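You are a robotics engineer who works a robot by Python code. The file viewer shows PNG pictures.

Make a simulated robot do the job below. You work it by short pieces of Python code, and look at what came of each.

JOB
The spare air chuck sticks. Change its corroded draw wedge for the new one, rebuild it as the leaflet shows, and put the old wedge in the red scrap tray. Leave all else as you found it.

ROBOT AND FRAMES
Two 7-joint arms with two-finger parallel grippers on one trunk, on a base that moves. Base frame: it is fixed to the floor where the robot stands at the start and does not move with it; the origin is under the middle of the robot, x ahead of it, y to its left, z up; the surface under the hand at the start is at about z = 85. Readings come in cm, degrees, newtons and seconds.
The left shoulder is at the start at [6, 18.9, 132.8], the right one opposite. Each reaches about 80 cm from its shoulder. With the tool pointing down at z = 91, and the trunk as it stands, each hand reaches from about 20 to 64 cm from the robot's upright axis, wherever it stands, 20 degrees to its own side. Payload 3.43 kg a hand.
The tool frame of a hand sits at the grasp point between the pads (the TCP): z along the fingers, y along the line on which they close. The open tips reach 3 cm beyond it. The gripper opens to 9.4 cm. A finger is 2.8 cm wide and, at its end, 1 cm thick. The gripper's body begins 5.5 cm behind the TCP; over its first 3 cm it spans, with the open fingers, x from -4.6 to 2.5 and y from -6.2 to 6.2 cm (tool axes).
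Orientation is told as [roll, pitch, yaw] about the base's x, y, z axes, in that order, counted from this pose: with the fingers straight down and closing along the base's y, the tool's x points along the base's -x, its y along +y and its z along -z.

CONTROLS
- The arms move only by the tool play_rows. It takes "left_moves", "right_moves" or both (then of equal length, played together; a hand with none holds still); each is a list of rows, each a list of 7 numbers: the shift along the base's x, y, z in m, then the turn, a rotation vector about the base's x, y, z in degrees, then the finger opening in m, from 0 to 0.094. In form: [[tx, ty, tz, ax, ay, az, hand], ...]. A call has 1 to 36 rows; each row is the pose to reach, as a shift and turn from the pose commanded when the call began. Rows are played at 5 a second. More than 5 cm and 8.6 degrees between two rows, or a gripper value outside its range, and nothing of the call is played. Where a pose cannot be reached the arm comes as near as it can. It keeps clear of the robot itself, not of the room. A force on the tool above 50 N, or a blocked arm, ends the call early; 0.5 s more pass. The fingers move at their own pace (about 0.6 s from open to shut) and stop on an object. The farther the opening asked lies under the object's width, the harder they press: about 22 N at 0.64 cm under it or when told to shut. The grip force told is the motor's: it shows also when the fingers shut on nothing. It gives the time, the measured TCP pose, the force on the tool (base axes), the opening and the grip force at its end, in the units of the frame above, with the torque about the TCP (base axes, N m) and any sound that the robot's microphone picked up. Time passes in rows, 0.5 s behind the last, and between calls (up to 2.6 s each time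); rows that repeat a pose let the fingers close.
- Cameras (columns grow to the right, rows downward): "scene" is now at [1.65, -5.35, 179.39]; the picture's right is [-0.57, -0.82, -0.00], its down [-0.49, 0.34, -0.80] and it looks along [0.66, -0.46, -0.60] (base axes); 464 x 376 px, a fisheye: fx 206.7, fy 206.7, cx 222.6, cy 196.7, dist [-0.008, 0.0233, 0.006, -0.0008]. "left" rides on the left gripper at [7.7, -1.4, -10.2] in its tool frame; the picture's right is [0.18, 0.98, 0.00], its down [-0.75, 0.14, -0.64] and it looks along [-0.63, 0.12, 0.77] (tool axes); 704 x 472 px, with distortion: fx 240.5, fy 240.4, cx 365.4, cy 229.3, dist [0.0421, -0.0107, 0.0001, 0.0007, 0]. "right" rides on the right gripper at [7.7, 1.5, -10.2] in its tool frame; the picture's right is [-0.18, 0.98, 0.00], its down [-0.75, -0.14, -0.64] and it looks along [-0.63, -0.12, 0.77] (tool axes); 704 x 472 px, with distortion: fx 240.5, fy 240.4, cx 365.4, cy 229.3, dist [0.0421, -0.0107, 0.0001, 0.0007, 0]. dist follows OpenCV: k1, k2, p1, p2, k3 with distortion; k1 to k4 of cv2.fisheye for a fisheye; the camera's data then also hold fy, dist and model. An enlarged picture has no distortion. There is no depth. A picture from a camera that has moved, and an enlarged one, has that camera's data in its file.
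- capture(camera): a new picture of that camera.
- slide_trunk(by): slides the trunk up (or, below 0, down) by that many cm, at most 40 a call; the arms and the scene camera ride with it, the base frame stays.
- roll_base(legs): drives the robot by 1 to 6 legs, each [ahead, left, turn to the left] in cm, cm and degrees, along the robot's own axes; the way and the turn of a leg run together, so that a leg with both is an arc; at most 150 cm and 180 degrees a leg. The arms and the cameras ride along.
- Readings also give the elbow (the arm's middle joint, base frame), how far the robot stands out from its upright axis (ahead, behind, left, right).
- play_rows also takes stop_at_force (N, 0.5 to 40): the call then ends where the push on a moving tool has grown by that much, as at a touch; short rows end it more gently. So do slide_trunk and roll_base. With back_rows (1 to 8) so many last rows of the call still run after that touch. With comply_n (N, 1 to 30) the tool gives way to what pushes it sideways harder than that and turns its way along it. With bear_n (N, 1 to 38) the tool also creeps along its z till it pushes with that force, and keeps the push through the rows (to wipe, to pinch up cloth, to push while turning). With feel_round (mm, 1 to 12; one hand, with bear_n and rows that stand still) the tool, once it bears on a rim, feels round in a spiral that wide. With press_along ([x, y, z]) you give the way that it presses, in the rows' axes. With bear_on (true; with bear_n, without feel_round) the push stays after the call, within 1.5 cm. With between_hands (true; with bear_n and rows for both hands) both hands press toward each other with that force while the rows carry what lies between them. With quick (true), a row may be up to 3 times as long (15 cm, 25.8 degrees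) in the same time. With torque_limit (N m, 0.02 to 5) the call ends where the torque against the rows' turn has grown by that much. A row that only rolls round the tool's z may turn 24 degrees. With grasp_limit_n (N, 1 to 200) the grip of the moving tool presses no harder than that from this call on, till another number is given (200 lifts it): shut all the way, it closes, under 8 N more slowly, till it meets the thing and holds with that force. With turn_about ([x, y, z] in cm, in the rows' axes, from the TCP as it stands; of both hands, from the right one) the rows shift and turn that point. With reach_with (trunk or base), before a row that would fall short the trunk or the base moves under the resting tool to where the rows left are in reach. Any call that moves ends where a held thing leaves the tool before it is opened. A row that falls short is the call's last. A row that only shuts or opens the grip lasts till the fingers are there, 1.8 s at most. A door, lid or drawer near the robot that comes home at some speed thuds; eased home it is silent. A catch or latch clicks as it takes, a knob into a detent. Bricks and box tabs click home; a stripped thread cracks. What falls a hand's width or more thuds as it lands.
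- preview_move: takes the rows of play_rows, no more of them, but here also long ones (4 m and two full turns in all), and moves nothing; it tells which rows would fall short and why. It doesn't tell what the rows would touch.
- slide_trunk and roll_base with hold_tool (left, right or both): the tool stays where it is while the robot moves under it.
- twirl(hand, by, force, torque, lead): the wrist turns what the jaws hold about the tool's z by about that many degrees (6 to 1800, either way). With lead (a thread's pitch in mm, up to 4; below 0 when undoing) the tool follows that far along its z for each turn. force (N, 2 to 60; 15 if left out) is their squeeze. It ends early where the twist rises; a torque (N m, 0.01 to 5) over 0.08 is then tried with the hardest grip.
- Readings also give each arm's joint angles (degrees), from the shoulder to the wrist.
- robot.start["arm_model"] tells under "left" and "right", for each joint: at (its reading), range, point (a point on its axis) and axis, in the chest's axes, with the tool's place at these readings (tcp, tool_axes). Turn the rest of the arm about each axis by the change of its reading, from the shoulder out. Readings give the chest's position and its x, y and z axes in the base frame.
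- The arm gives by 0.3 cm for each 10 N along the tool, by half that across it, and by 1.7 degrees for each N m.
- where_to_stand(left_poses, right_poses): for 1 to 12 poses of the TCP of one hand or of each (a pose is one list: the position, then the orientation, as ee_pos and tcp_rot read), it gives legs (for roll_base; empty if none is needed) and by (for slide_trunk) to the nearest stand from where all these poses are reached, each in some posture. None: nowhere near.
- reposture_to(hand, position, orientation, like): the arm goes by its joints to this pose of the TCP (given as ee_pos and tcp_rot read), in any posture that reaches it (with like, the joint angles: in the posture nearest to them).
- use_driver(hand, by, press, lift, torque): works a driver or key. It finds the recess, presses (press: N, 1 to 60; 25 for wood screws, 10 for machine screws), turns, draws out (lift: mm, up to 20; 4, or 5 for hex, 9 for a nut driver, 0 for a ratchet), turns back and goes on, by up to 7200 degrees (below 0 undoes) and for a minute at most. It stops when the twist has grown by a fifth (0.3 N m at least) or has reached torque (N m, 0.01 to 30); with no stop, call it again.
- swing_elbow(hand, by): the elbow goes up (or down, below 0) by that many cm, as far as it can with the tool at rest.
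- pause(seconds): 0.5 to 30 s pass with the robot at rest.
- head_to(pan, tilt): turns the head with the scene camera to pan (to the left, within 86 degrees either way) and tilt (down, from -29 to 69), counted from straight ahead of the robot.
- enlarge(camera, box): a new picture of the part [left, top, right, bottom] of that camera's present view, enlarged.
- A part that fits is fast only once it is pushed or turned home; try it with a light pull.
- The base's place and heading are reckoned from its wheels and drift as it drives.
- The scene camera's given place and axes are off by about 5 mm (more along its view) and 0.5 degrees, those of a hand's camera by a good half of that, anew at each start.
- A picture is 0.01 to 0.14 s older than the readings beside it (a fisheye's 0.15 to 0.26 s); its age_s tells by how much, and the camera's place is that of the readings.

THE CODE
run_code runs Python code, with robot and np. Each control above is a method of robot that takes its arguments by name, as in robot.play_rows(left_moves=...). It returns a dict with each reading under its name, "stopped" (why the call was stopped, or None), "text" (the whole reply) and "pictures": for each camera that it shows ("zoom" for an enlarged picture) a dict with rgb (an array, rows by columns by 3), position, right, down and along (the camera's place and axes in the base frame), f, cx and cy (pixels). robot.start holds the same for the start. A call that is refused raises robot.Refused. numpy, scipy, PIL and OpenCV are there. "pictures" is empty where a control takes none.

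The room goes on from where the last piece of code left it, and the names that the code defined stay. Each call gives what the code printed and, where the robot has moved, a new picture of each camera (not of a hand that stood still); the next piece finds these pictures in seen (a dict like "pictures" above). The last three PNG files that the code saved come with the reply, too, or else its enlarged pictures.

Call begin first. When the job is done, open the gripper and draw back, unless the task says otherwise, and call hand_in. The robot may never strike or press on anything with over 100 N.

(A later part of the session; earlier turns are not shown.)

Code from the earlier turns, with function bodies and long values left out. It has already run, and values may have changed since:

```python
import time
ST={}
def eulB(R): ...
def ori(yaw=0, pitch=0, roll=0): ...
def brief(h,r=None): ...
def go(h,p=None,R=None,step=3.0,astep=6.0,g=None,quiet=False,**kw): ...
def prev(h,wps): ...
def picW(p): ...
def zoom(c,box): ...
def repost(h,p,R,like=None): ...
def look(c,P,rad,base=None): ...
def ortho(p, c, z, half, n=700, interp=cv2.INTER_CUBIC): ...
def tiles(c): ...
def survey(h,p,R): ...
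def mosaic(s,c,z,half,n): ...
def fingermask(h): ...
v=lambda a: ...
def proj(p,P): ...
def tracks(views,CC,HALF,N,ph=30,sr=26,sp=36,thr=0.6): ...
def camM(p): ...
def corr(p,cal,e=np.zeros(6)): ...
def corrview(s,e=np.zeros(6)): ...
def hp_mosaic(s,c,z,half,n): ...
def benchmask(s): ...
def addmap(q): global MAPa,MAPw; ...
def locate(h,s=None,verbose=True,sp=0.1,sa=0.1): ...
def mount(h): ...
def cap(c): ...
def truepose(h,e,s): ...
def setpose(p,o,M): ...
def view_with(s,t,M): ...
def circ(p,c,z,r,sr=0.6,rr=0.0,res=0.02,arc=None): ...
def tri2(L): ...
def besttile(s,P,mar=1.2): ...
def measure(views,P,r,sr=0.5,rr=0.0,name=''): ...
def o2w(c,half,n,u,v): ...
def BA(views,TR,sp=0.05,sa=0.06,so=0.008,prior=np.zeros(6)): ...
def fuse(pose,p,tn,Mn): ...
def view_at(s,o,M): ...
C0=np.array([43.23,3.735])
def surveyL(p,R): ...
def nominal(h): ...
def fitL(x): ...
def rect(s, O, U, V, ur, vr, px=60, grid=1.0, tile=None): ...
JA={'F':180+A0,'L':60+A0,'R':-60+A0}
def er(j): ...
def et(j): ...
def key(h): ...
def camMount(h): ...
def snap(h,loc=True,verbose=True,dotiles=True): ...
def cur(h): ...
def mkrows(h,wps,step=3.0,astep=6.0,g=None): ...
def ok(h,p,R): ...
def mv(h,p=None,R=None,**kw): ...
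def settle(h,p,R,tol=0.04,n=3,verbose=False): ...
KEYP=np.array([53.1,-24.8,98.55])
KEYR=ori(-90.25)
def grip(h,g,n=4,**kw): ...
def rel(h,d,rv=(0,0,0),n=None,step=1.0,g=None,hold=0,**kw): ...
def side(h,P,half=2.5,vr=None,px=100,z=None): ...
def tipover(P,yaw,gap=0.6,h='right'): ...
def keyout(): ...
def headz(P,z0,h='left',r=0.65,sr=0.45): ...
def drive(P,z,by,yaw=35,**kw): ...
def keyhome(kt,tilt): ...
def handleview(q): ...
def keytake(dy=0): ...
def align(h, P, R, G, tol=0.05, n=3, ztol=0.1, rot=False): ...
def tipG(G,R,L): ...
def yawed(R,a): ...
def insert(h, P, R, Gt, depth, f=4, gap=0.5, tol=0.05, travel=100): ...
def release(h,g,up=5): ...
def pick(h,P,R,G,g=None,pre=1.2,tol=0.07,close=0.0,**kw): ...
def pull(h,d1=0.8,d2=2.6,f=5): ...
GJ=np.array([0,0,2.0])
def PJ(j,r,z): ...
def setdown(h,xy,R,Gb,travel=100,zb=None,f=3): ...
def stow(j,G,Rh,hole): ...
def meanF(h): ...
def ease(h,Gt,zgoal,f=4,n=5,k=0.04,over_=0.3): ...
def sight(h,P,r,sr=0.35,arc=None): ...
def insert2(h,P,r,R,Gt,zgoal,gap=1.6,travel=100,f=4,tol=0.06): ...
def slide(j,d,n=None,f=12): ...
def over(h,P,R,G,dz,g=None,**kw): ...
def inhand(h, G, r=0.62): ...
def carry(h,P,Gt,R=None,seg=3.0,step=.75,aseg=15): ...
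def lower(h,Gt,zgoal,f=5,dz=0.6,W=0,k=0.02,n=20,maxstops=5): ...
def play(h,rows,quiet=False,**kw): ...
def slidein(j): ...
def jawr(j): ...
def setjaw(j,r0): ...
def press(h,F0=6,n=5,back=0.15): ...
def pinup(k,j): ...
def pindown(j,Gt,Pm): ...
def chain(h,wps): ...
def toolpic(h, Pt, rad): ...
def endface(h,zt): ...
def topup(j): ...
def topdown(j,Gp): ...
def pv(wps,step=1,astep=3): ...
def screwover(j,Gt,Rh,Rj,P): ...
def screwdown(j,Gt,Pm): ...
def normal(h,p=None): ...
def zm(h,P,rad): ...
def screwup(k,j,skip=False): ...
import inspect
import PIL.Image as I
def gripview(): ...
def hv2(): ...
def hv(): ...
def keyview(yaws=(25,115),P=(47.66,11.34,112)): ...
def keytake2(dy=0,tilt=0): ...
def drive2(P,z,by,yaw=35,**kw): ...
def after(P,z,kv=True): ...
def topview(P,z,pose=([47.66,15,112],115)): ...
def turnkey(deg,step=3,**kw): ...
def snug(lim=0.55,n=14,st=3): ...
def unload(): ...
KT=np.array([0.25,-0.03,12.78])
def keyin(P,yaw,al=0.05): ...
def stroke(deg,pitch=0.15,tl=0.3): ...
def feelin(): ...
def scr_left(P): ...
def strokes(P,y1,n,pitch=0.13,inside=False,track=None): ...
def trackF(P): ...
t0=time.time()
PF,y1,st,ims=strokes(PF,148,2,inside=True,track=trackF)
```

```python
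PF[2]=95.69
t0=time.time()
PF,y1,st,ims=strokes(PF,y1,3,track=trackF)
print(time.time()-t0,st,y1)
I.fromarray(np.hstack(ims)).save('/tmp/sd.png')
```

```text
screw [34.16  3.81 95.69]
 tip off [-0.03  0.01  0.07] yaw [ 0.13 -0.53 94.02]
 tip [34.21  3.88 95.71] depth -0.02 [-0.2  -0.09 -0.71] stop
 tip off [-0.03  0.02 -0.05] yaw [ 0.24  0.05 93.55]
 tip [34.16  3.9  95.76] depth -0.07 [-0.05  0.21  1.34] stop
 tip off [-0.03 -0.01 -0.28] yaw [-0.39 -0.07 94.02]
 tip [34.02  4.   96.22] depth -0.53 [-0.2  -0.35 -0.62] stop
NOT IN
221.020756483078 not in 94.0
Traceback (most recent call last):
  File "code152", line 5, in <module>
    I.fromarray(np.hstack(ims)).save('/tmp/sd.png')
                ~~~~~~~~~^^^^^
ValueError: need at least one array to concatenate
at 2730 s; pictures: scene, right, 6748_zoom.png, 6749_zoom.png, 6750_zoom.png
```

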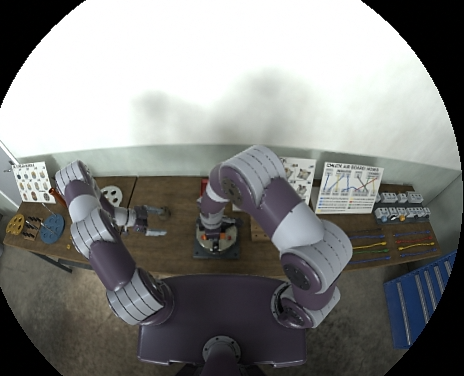

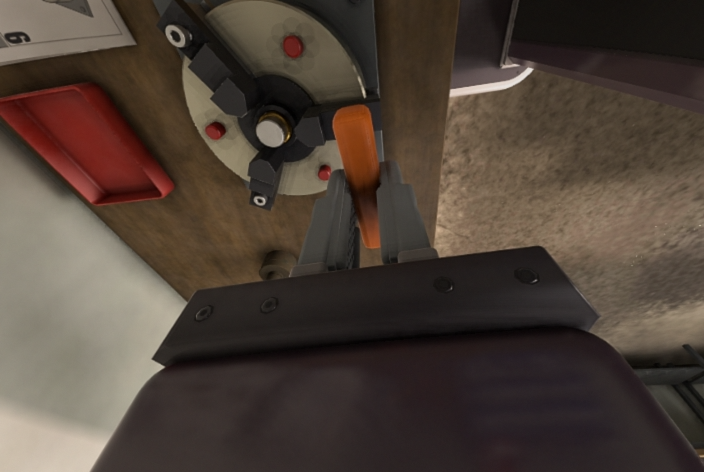

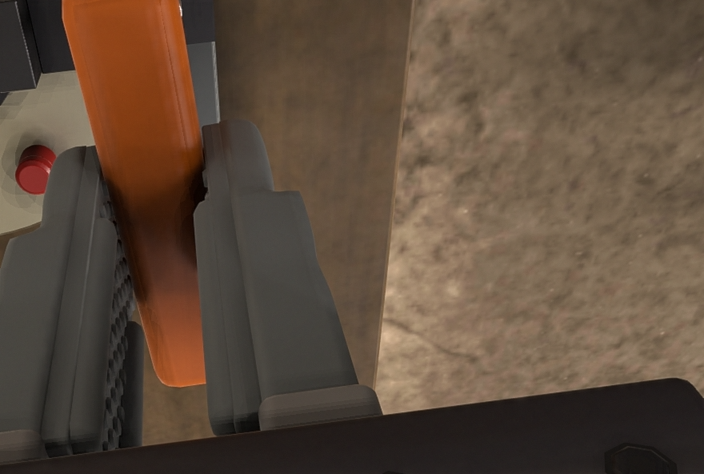

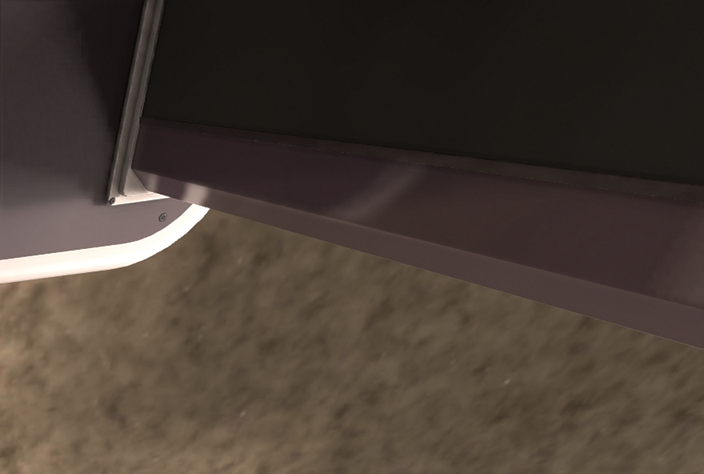

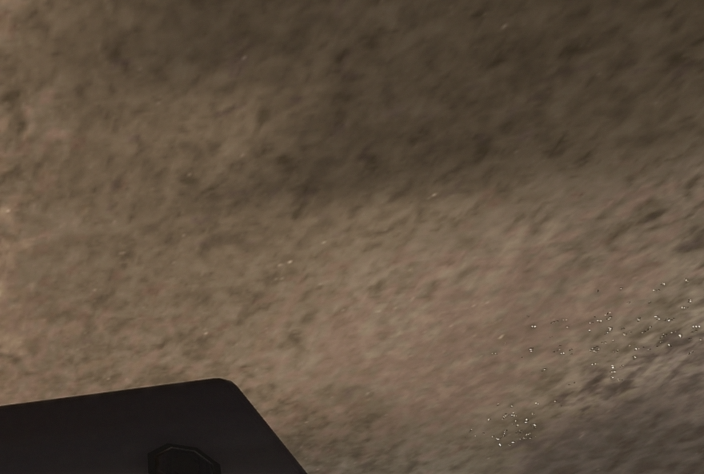

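```python
p,R=cur('right'); print(p,eulB(R))
I.fromarray(side('left',PF,1.5,(94,99),130)).save('/tmp/sd.png')
```

```text
[ 33.85   4.26 109.99] [ 0.   0.  94.1]
side U [-1.  0.  0.]
at 2730 s; pictures: sd.png
```

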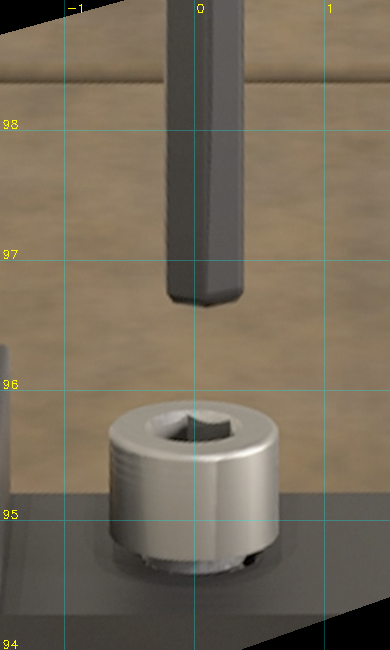

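```python
rel('right',[0,0,3],quiet=True)
mv('right',[47.66,11.34,113],ori(25),astep=6,step=2,quiet=True)
I.fromarray(keyview((25,),P=(47.66,11.34,113))).save('/tmp/kv.png')
```

```text
U in tool [ 1.   -0.01 -0.  ]
at 2735 s; pictures: scene, right, kv.png
```

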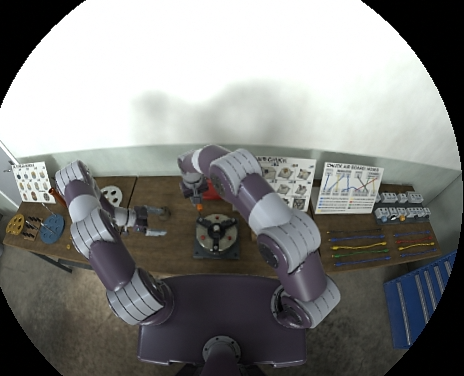

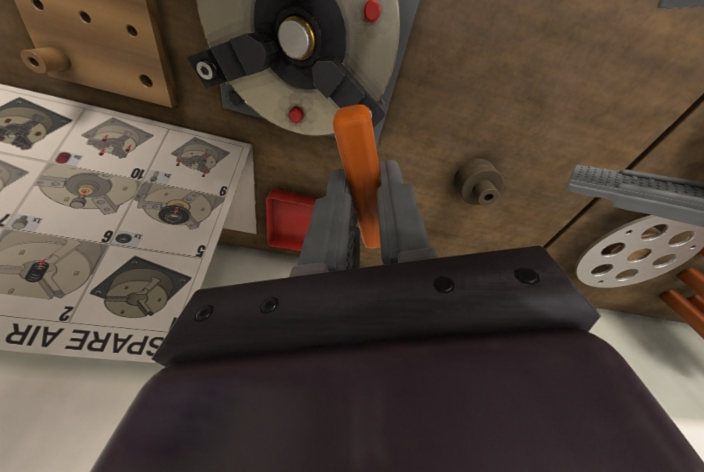

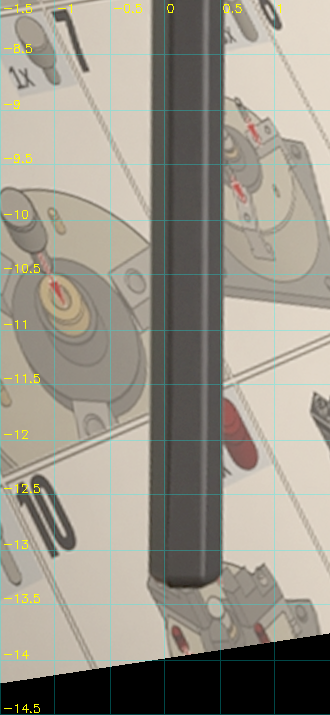

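```python
mv('right',[49,-5,114],ori(0),astep=6,quiet=True)
okk=keyhome([0.19,0.0,13.28],0); print(okk)
if okk:
    grip('right',0.034,4)
    rel('right',[0,0,4],quiet=True); q=snap('right')
    I.fromarray(handleview(q)).save('/tmp/h.png')
```

```text
tip off [-0.15 -0.1  -0.09]
tip off [ 0.01 -0.01  0.11]
right p=[ 53.01 -25.04 101.81] e=[  0.1   0.  -90.2] F=[ 0.05  0.22 -0.5 ] M=[-0.01 -0.03 -0.05] w=1.71 gf=21.6 | right joints allow a turn about the tool's z of: [90.0, -250.0]
right p=[ 53.1  -24.97  99.09] e=[  0.1   0.  -90.2] F=[0.19 0.46 0.3 ] M=[ 0.01 -0.03  0.  ] w=1.71 gf=21.8 STOP=stopped in row 8 (right hand): the force on the tool changed by as much as was asked; the commanded pose now lies on the row's line, as far along as the tool got | right joints allow a turn about the tool's z of: [90.0, -250.0] | stopped in row 8 (right hand): the force on the tool changed by as much as was asked; the commanded pose now lies on the row's line, as far along as the tool got
tip [ 53.13 -24.78  85.81]
True
right p=[ 53.17 -25.14  99.01] e=[  0.1   0.  -90.2] F=[ 0.19 -0.36  0.4 ] M=[ 0.01  0.02 -0.02] w=3.42 gf=0.0 | left_mean force: [0.46, 0.25, -0.28] | right_mean force: [-0.03, -0.12, -0.18] | right joints allow a turn about the tool's z of: [90.0, -250.0]
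locate n 90 e [-0.04  0.05 -0.08 -0.05 -0.03 -0.06] sd [0.01 0.02 0.01 0.03 0.02 0.02] res 0.012
right true [ 53.1  -25.02 103.12] [  0.17   0.04 -90.32] read [ 53.07 -25.17 103.24]
at 2748 s; pictures: scene, right, h.png
```

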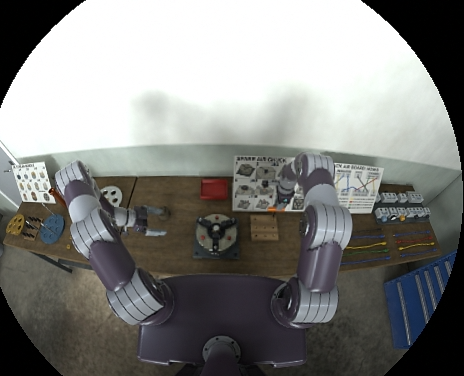

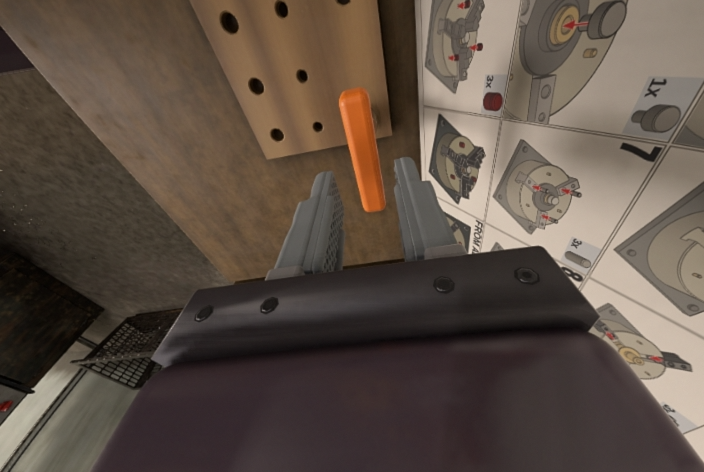

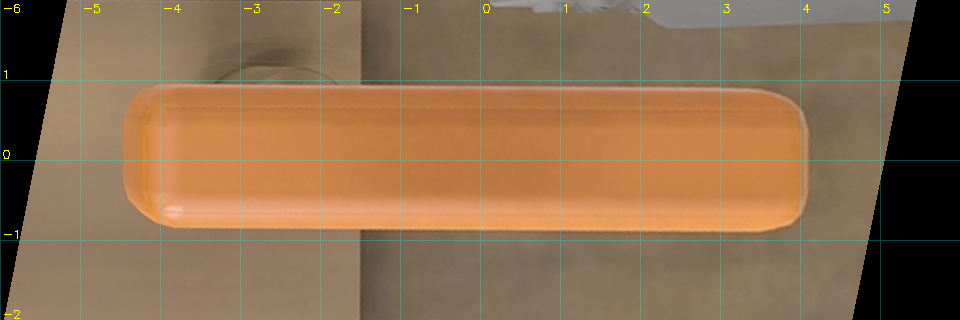

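```python
mv('right',[52,-22,110],None,quiet=True)
mv('right',[50,0,108],ori(0),astep=8,quiet=True)
mv('right',[50.9,2.2,106],ori(0),astep=8,quiet=True)
q=snap('right')
ZH={'F':95.69,'L':95.5,'R':96.15}
def radii():
    out={}
    for j in 'FLR':
        P=PJ(j,8.85,ZH[j]); c=circ(zm('right',P,1.5),P,ZH[j],.65,.4)
        if c is None: print(j,'not seen'); continue
        d=c[0][:2]-np.array(C0[:2]); print(j,c[0],'r %.2f t %.2f'%(d@er(j)[:2],d@et(j)[:2]),'score %.3f'%c[2]); out[j]=c[0]
    return out
S=radii()
I.fromarray(rect(zm('right',[43.23,3.735,95],12),[43.23,3.735,95.5],[0,-1,0],[1,0,0],(-11,11),(-11,11),42)).save('/tmp/top.png')
print(GJ); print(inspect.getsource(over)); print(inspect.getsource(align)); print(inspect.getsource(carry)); print(JA)
```

```text
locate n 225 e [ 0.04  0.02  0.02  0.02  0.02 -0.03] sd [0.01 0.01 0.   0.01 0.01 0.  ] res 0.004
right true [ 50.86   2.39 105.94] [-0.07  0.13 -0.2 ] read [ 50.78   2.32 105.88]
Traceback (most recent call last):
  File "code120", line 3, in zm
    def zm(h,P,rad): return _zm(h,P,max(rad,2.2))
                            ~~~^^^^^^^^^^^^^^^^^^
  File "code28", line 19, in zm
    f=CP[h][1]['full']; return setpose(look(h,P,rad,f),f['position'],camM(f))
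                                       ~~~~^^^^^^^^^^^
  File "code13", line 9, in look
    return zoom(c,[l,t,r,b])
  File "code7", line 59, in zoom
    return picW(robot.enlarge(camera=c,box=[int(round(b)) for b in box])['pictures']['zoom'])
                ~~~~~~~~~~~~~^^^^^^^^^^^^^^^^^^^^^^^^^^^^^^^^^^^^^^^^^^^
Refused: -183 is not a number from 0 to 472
at 2753 s; pictures: scene, right, 6828_zoom.png, 6829_zoom.png, 6830_zoom.png
```

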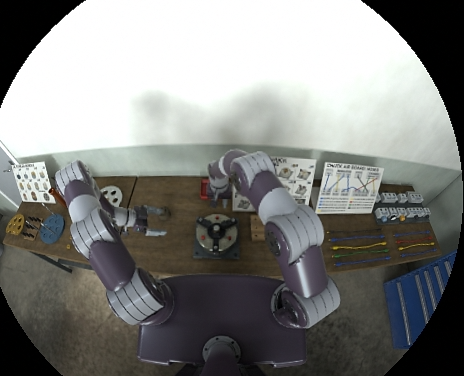

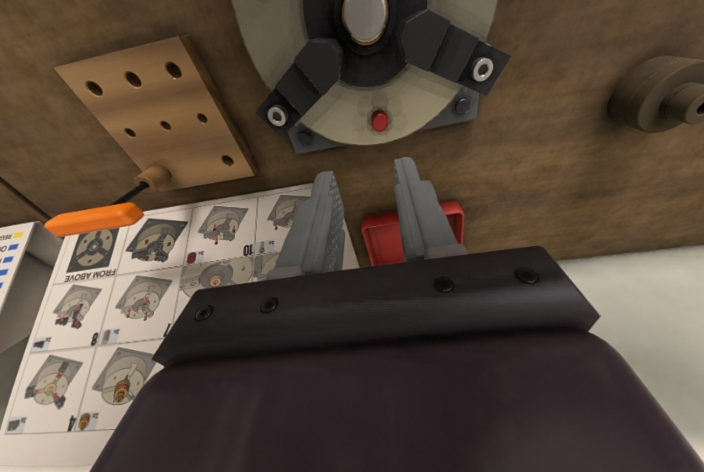

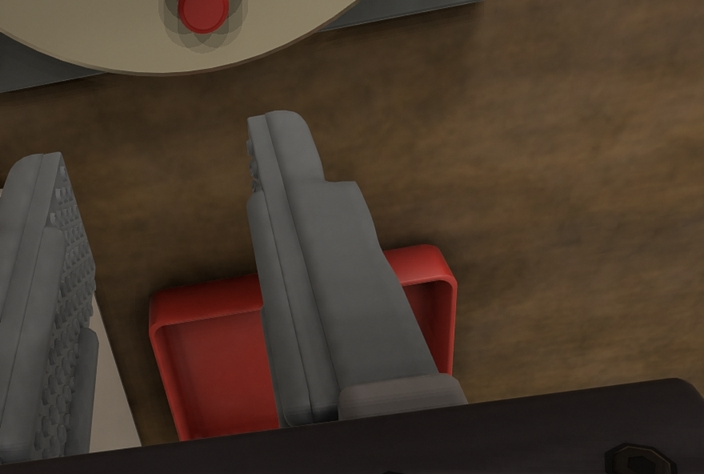

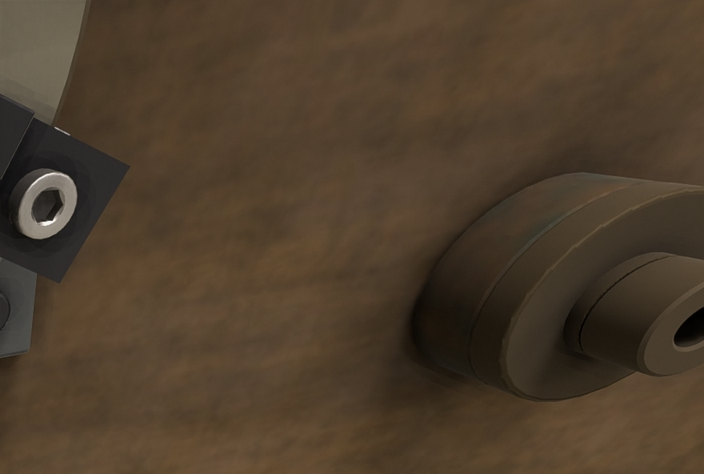

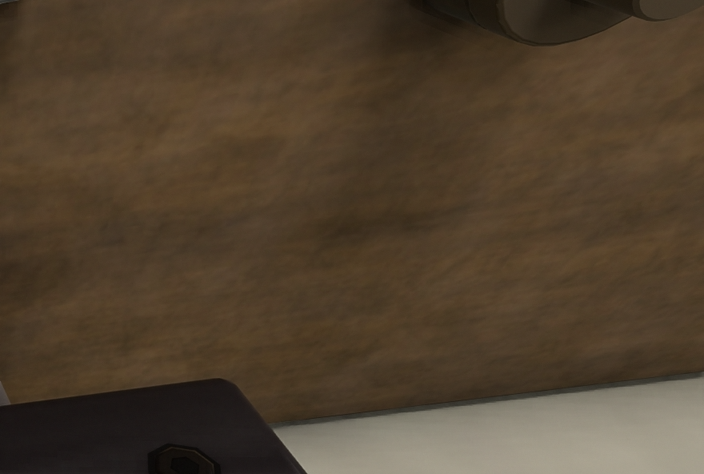

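```python
mv('right',[42,3.5,109],ori(0),quiet=True,g=0.06)
q=snap('right')
S=radii()
I.fromarray(rect(zm('right',[43.23,3.735,95],11),[43.23,3.735,95.5],[0,-1,0],[1,0,0],(-11,11),(-11,11),42)).save('/tmp/top.png')
print(GJ); print(JA)
```

```text
locate n 360 e [-0.01  0.03  0.12  0.06  0.    0.01] sd [0.   0.   0.   0.   0.01 0.  ] res 0.003
right true [ 41.79   3.41 108.98] [ 0.15 -0.43 -0.16] read [ 41.86   3.29 108.85]
F not seen
L [47.67 11.3  95.5 ] r 8.77 t -0.03 score 0.413
R [47.49 -3.55 96.15] r 8.44 t 0.09 score 0.152
[0. 0. 2.]
{'F': 179.75, 'L': 59.75, 'R': -60.25}
at 2754 s; pictures: scene, right, top.png
```

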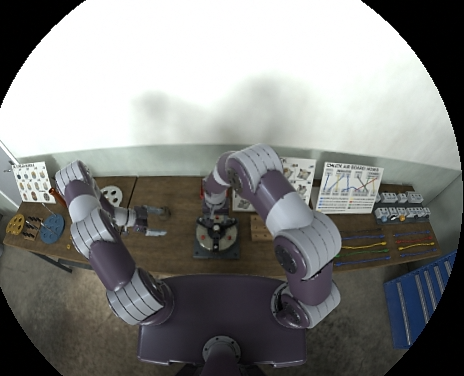

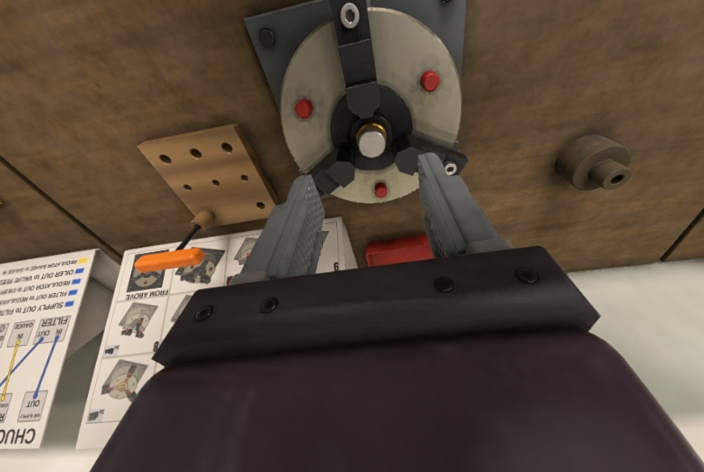

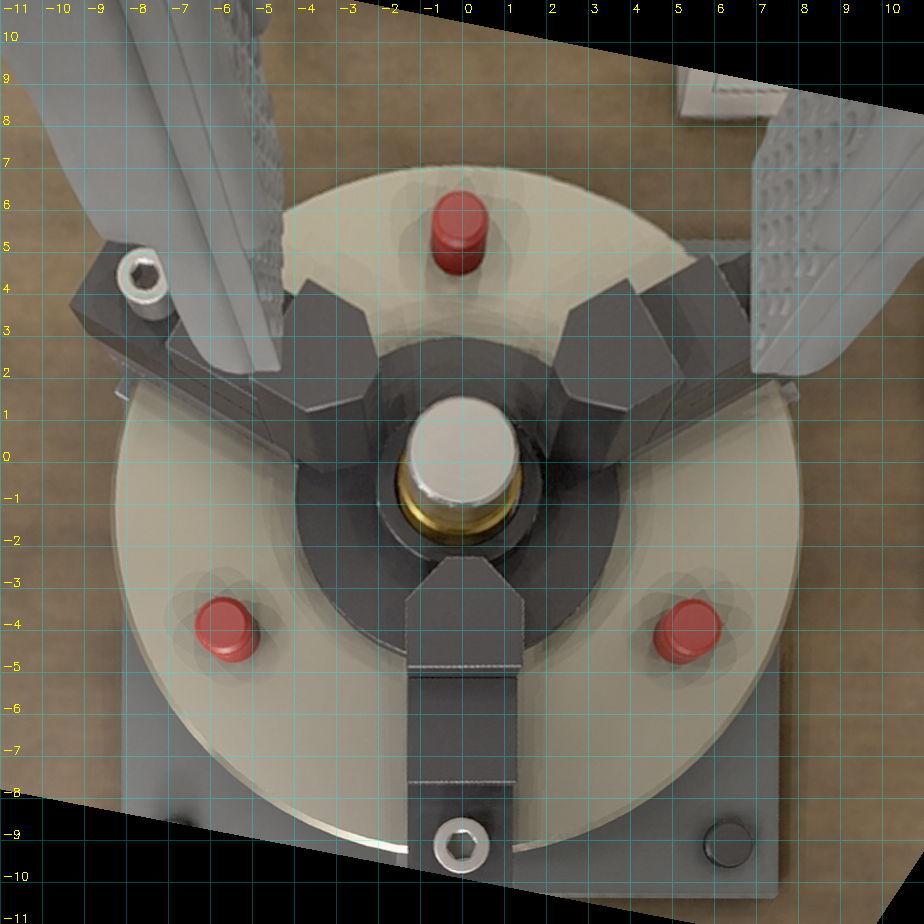

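```python
print(ST['right_joint angles'])
Pj=PJ('F',6.55,95.2); Rj=ori(-0.25)
Gn,Rr=pick('right',Pj,Rj,GJ,g=0.046,pre=2.0)
print(ST['right_joint angles'])
snap('left',verbose=False)
PF=np.array([34.16,3.81,95.69]); print(scr_left(PF),meanF('right'))
I.fromarray(side('left',PF+[1,0,0],3,(92,98),100)).save('/tmp/sd.png')
```

```text
[-31.6, 35.8, 33.5, 81.1, -0.1, 29.0, 32.0]
  off [ 0.21 -0.   -0.06] [-0.34  0.08 -0.1 ]
  off [-0.06 -0.01  0.02] [-0.35  0.08 -0.08]
  off [-0.06 -0.01 -0.03] [ 0.16  0.05 -0.12]
  off [-0.04  0.12  0.01] [ 0.22  0.04 -0.1 ]
  off [-0.06 -0.08 -0.02] [ 0.2   0.07 -0.1 ]
  off [ 0.03 -0.08 -0.03] [ 0.2   0.05 -0.09]
right p=[36.55  3.76 97.27] e=[ 0.1  0.2 -0.2] F=[-0.61  0.36 -0.1 ] M=[-0.05 -0.   -0.05] w=2.59 gf=22.2 | left_mean force: [-0.21, -0.06, 0.13] | right_mean force: [0.2, -0.13, 0.01] | right joints allow a turn about the tool's z of: [130.0, -210.0]
G [-0.05 -0.02  2.06]
[-36.1, 49.1, 40.2, 76.8, 0.6, 13.8, 35.8]
[34.13  4.17 95.69] [ 0.01 -0.24  0.22]
side U [-1.   -0.02  0.  ]
at 2763 s; pictures: scene, right, sd.png
```

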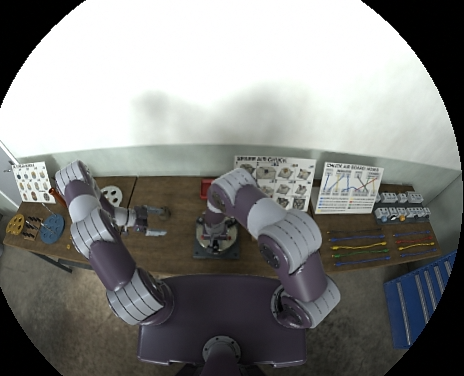

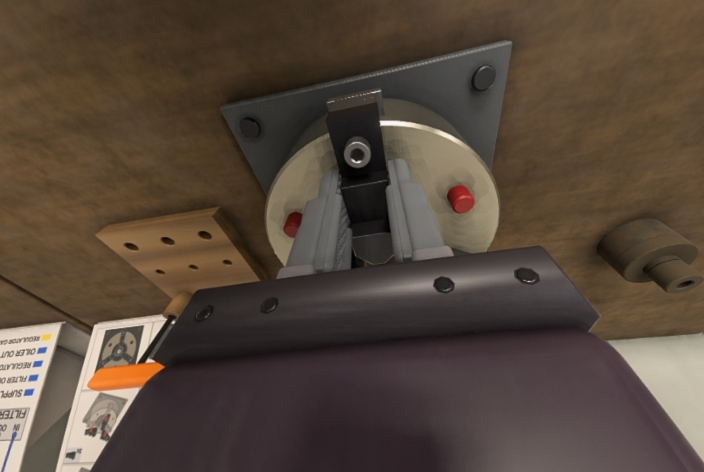

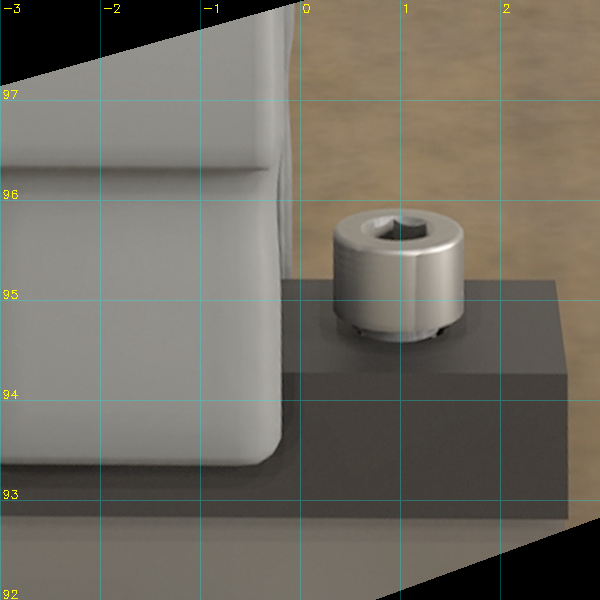

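```python
def scr_top(j,z,r0=8.9):
    snap('right',verbose=False); P=PJ(j,r0,z); c=circ(zm('right',P,1.5),P,z,.65,.45); d=c[0][:2]-np.array(C0[:2]); return d@er(j)[:2],d@et(j)[:2],c[2]
print(scr_top('F',95.69))
for i in range(8):
    r=rel('right',-er('F')*0.09,quiet=True,stop_at_force=8); F=meanF('right'); s=scr_top('F',95.69); print(i,'F',F,'r,t,score',np.array(s),r.get('stopped'))
    if s[0]<8.84 or abs(F[0])>9: break
I.fromarray(side('left',PF+[1,0,0],3,(92,98),100)).save('/tmp/sd.png')
```

```text
(np.float64(9.119822729248977), np.float64(0.01265633848079539), np.float64(0.5729003239710797))
0 F [-1.05  0.43  0.04] r,t,score [9.12 0.01 0.57] None
1 F [-1.22 -0.17 -0.38] r,t,score [9.12 0.01 0.57] None
2 F [-2.81  0.22  2.53] r,t,score [9.12 0.01 0.57] None
3 F [-0.92 -0.12 -0.27] r,t,score [9.02 0.   0.57] stopped in row 1 (right hand): the force on the tool changed by as much as was asked; the commanded pose now lies on the row's line, as far along as the tool got
4 F [-2.92  0.69  2.7 ] r,t,score [9.02 0.   0.57] None
5 F [-0.72  0.09  1.7 ] r,t,score [8.92 0.   0.57] stopped in row 1 (right hand): the force on the tool changed by as much as was asked; the commanded pose now lies on the row's line, as far along as the tool got
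6 F [-2.41  0.4   2.56] r,t,score [8.92 0.   0.57] None
7 F [-2.91  0.5   0.27] r,t,score [8.85 0.01 0.57] None
side U [-1.   -0.02  0.  ]
at 2772 s; pictures: scene, right, sd.png
```

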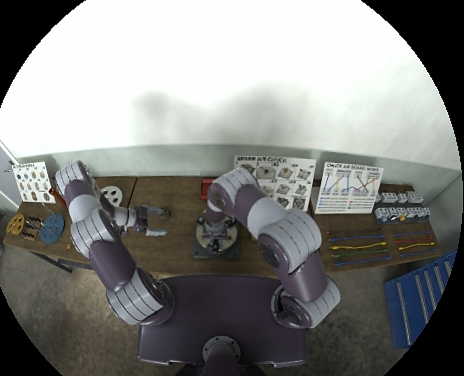

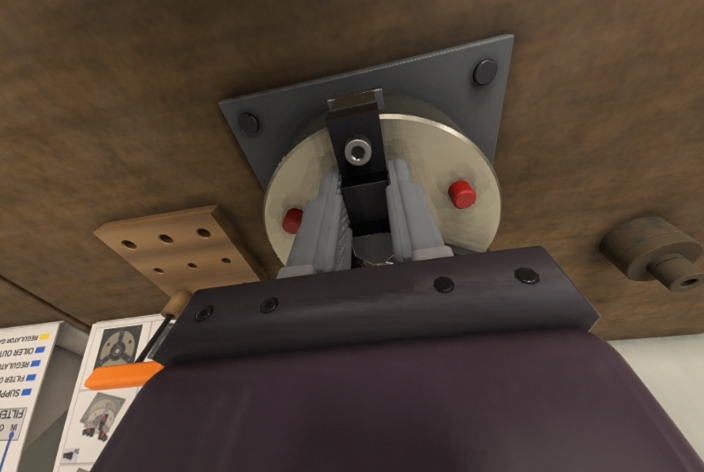

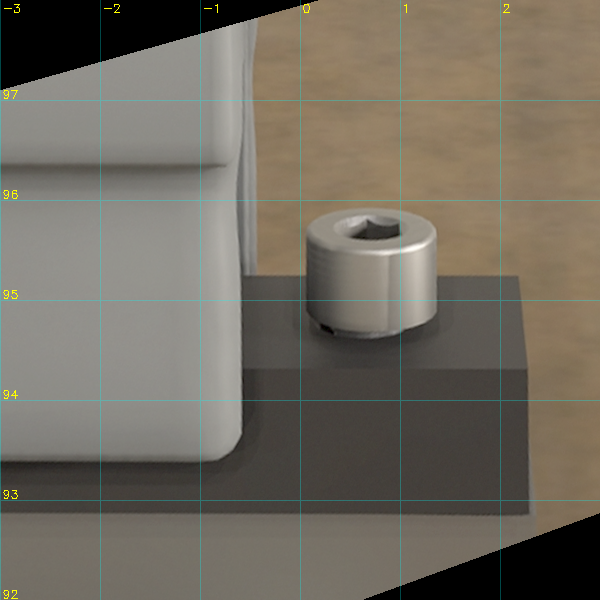

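```python
ims=[]
for i in range(2):
    rel('right',er('F')*0.09,quiet=True,stop_at_force=8); print(meanF('right')); ims.append(side('left',np.array([34.43,3.8,95.69]),2,(92.5,96.5),120))
release('right',0.046,5)
ims.append(side('left',np.array([34.43,3.8,95.69]),2,(92.5,96.5),120))
print(scr_top('F',95.69))
I.fromarray(np.hstack(ims)).save('/tmp/sd.png')
I.fromarray(rect(zm('right',PJ('F',8.8,95.69),2.2),PJ('F',8.8,95.69),[1,0,0],[0,1,0],(-1.2,1.2),(-1.2,1.2),200,0.5)).save('/tmp/h.png')
```

```text
[-1.98 -1.57  3.2 ]
side U [-1. -0.  0.]
[-1.01 -0.19  2.5 ]
side U [-1. -0.  0.]
side U [-1. -0.  0.]
(np.float64(8.844816217953081), np.float64(0.005376985973052404), np.float64(0.5817124874478858))
at 2778 s; pictures: scene, right, sd.png, h.png
```

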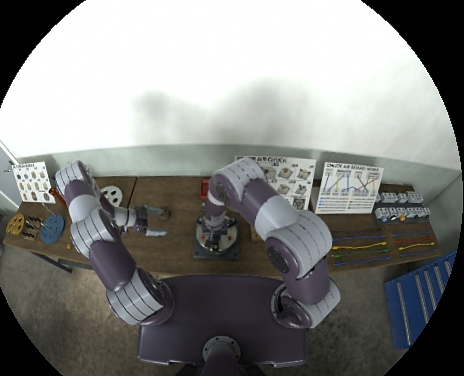

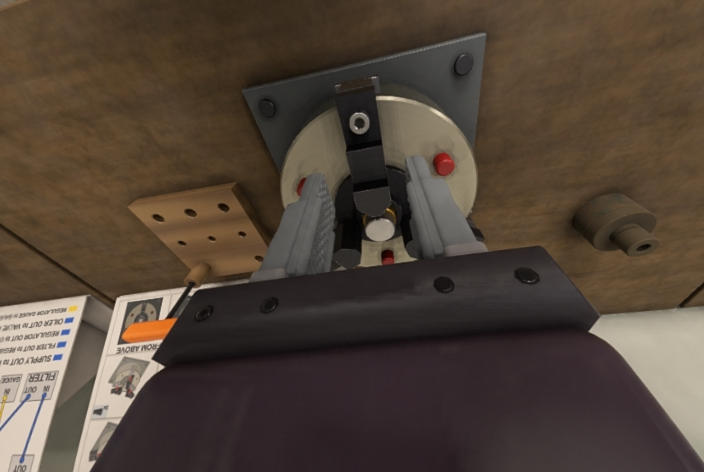

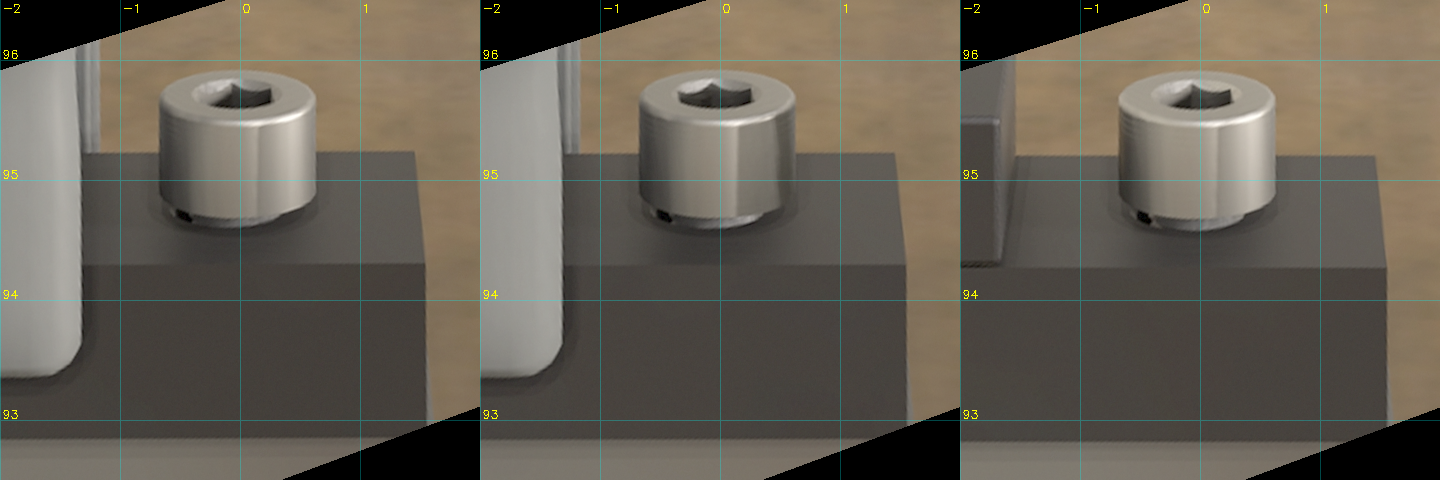

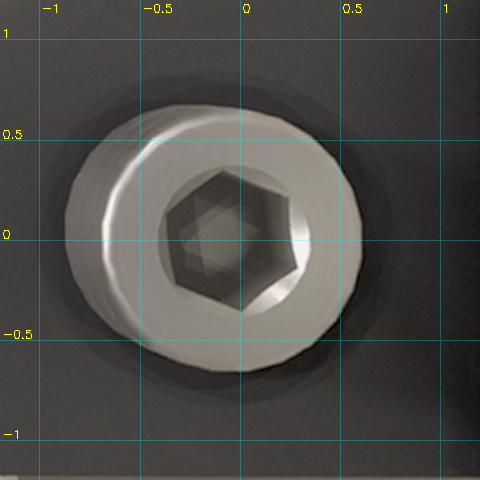

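```python
mv('right',[38,3,110],None,quiet=True,step=2)
PR=np.array([47.57,-3.91,96.15])
topview(PR,96.15,([53.5,-4.5,110],0))
mv('right',KEYP+[0,0,12],KEYR,astep=8,g=0.036,quiet=True)
mv('right',KEYP+[0,0,4],KEYR,g=0.036,quiet=True)
keytake2(0)
snap('left',verbose=False)
I.fromarray(keyview((115,25))).save('/tmp/kv.png')
```

```text
head seen [47.58 -3.92 96.15]
[-0.12 -0.13  0.02] [  0.36   0.16 -90.55]
[ 0.03 -0.09 -0.07] [  0.49   0.16 -90.54]
[-0.   -0.   -0.04] [  0.43   0.2  -90.55]
right p=[ 53.   -25.05  98.45] e=[  0.3   0.2 -90.6] F=[-0.51  1.21 -0.6 ] M=[0.03 0.02 0.01] w=1.7 gf=22.2 | left_mean force: [0.15, -0.02, 0.11] | right_mean force: [0.0, 0.3, 0.28] | right joints allow a turn about the tool's z of: [90.0, -250.0]
U in tool [0.01 1.   0.  ]
U in tool [ 1. -0. -0.]
at 2808 s; pictures: scene, right, h.png, kv.png
```

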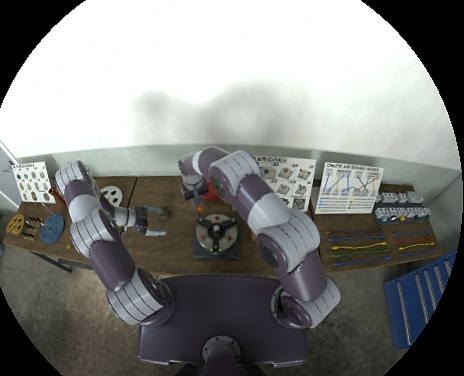

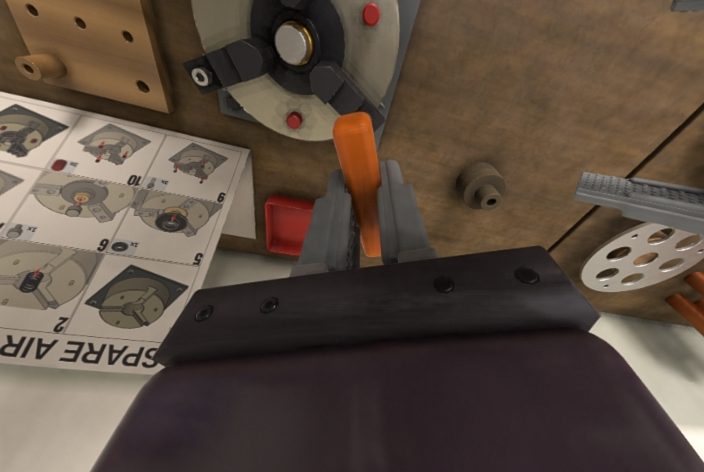

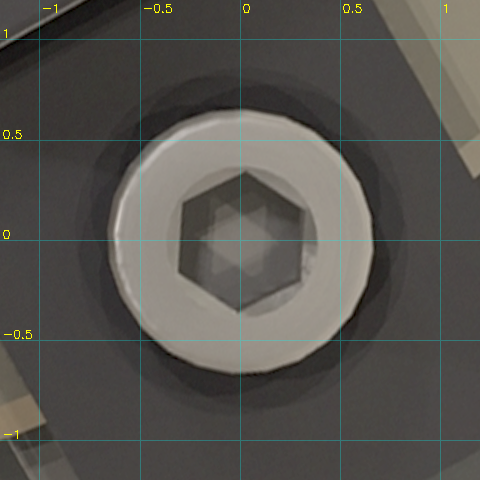

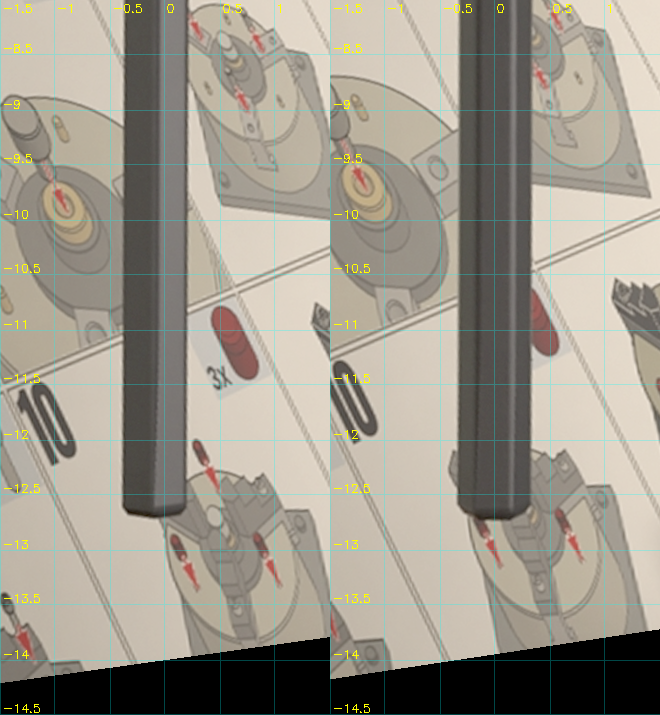

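```python
KT=np.array([0.0,-0.05,12.68])
PF=np.array([34.41,3.79,95.69])
mv('right',[38,3.8,112],ori(90),astep=8,quiet=True,step=2)
z=keyin(PF,157.5)
if PF[2]-z>0.27:
    PF,y1,st,ims=strokes(PF,157.5,2,inside=True,track=None)
    print(st,y1)
else: ims=[]
ims.append(side('left',PF,1.0,(94.3,96.8),120))
I.fromarray(np.hstack(ims)).save('/tmp/sd.png')
```

```text
tip off [ 0.05 -0.05  0.05] yaw [ -0.22   0.16 157.23]
 tip [34.2   3.86 95.27] depth 0.42 [-0.44 -0.14 -0.3 ] stop
 turned 80 to yaw 77.4 tip [34.43  3.67 95.24] M [ 0.08 -0.16  0.01] F [ 1.5  -0.65 -0.4 ] None
 turned 80 to yaw -2.6 tip [34.45  3.69 95.14] M [-0.27 -0.05  0.01] F [ 0.17 -1.5   2.7 ] None
 turned 80 to yaw -82.5 tip [34.31  3.77 95.08] M [-0.01  0.19  0.03] F [-1.84  0.36  0.7 ] None
side U [-1. -0.  0.]
head est 95.60344166666667
 tip off [ 0.07  0.01 -0.06] yaw [ 0.09 -0.29 99.94]
 tip [34.24  3.89 95.12] depth 0.48 [ 1.82  0.15 -0.47] stop
 turned 80 to yaw 19.6 tip [34.4   3.86 95.05] M [-0.18 -0.06  0.  ] F [ 0.68 -1.07 -0.5 ] None
 turned 80 to yaw -60.2 tip [34.24  3.74 95.07] M [-0.09  0.09 -0.01] F [ 0.19 -0.36  2.  ] None
 turned 80 to yaw -140.1 tip [34.23  3.87 95.05] M [ 0.02 -0.12  0.02] F [ 0.97 -0.17  2.3 ] None
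side U [-1. -0.  0.]
head est 95.51677500000001
None -140.1
side U [-1. -0.  0.]
at 2845 s; pictures: scene, right, sd.png
```

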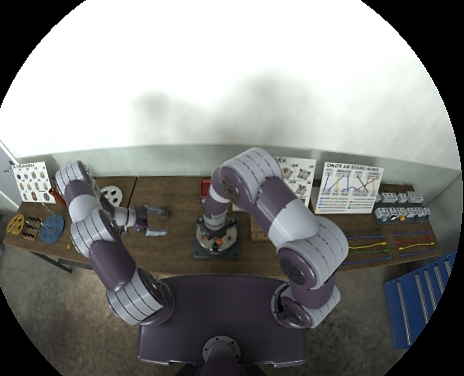

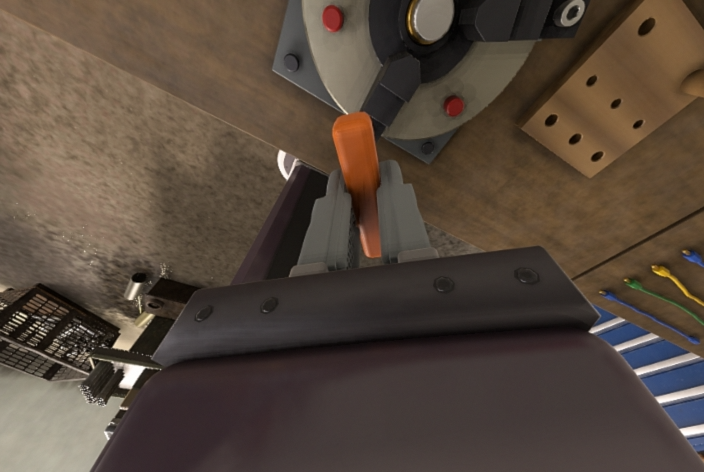

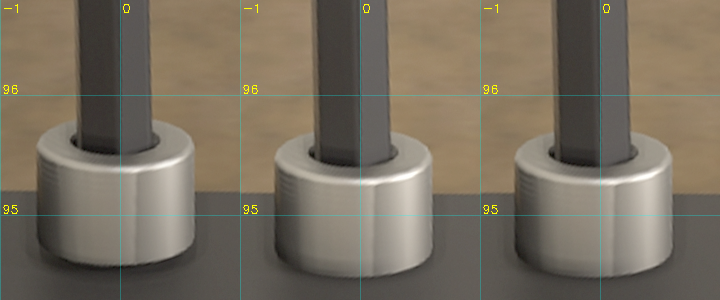

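```python
PF=np.array([34.44,3.79,95.52])
PF,y1,st,ims=strokes(PF,y1,1,track=None); print(st,y1)
if st and 'not in' not in st:
    snug(lim=0.7,n=32)
ims.append(side('left',PF,1.0,(94.3,96.8),120))
I.fromarray(np.hstack(ims)).save('/tmp/sd.png')
```

```text
tip off [-0.02 -0.1  -0.09] yaw [ -0.02   0.29 101.77]
 tip [34.14  3.9  95.87] depth -0.35 [-0.41 -0.11 -0.02] stop
 tip off [ 0.    0.01 -0.09] yaw [  0.15  -0.39 101.71]
 tip [34.4   3.9  95.95] depth -0.43 [ 0.2  -0.24 -0.49] stop
 tip off [-0.05 -0.02 -0.07] yaw [ -0.26   0.07 102.21]
 tip [34.06  3.84 95.91] depth -0.39 [ 0.01 -0.31 -0.5 ] stop
NOT IN
not in 101.9
side U [-1. -0.  0.]
at 2867 s; pictures: scene, right, sd.png
```

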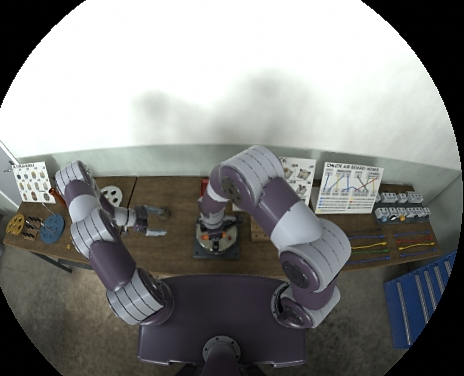

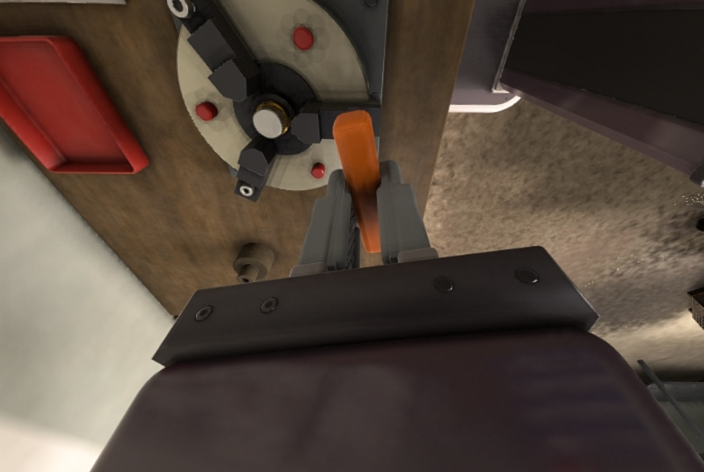

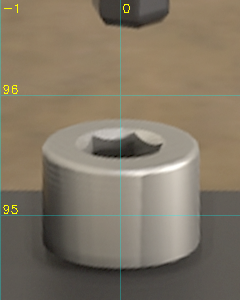

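```python
rel('right',[0,0,3],quiet=True)
mv('right',[47.66,11.34,112],ori(115),astep=6,step=2,quiet=True)
snap('left',verbose=False)
I.fromarray(keyview((115,25))).save('/tmp/kv.png')
topview(PF,95.6,([41,3.8,112.5],0))
```

```text
U in tool [ 0.01  1.   -0.  ]
U in tool [ 1.   -0.01 -0.  ]
head seen [34.37  3.75 95.6 ]
at 2875 s; pictures: scene, right, kv.png, h.png
```

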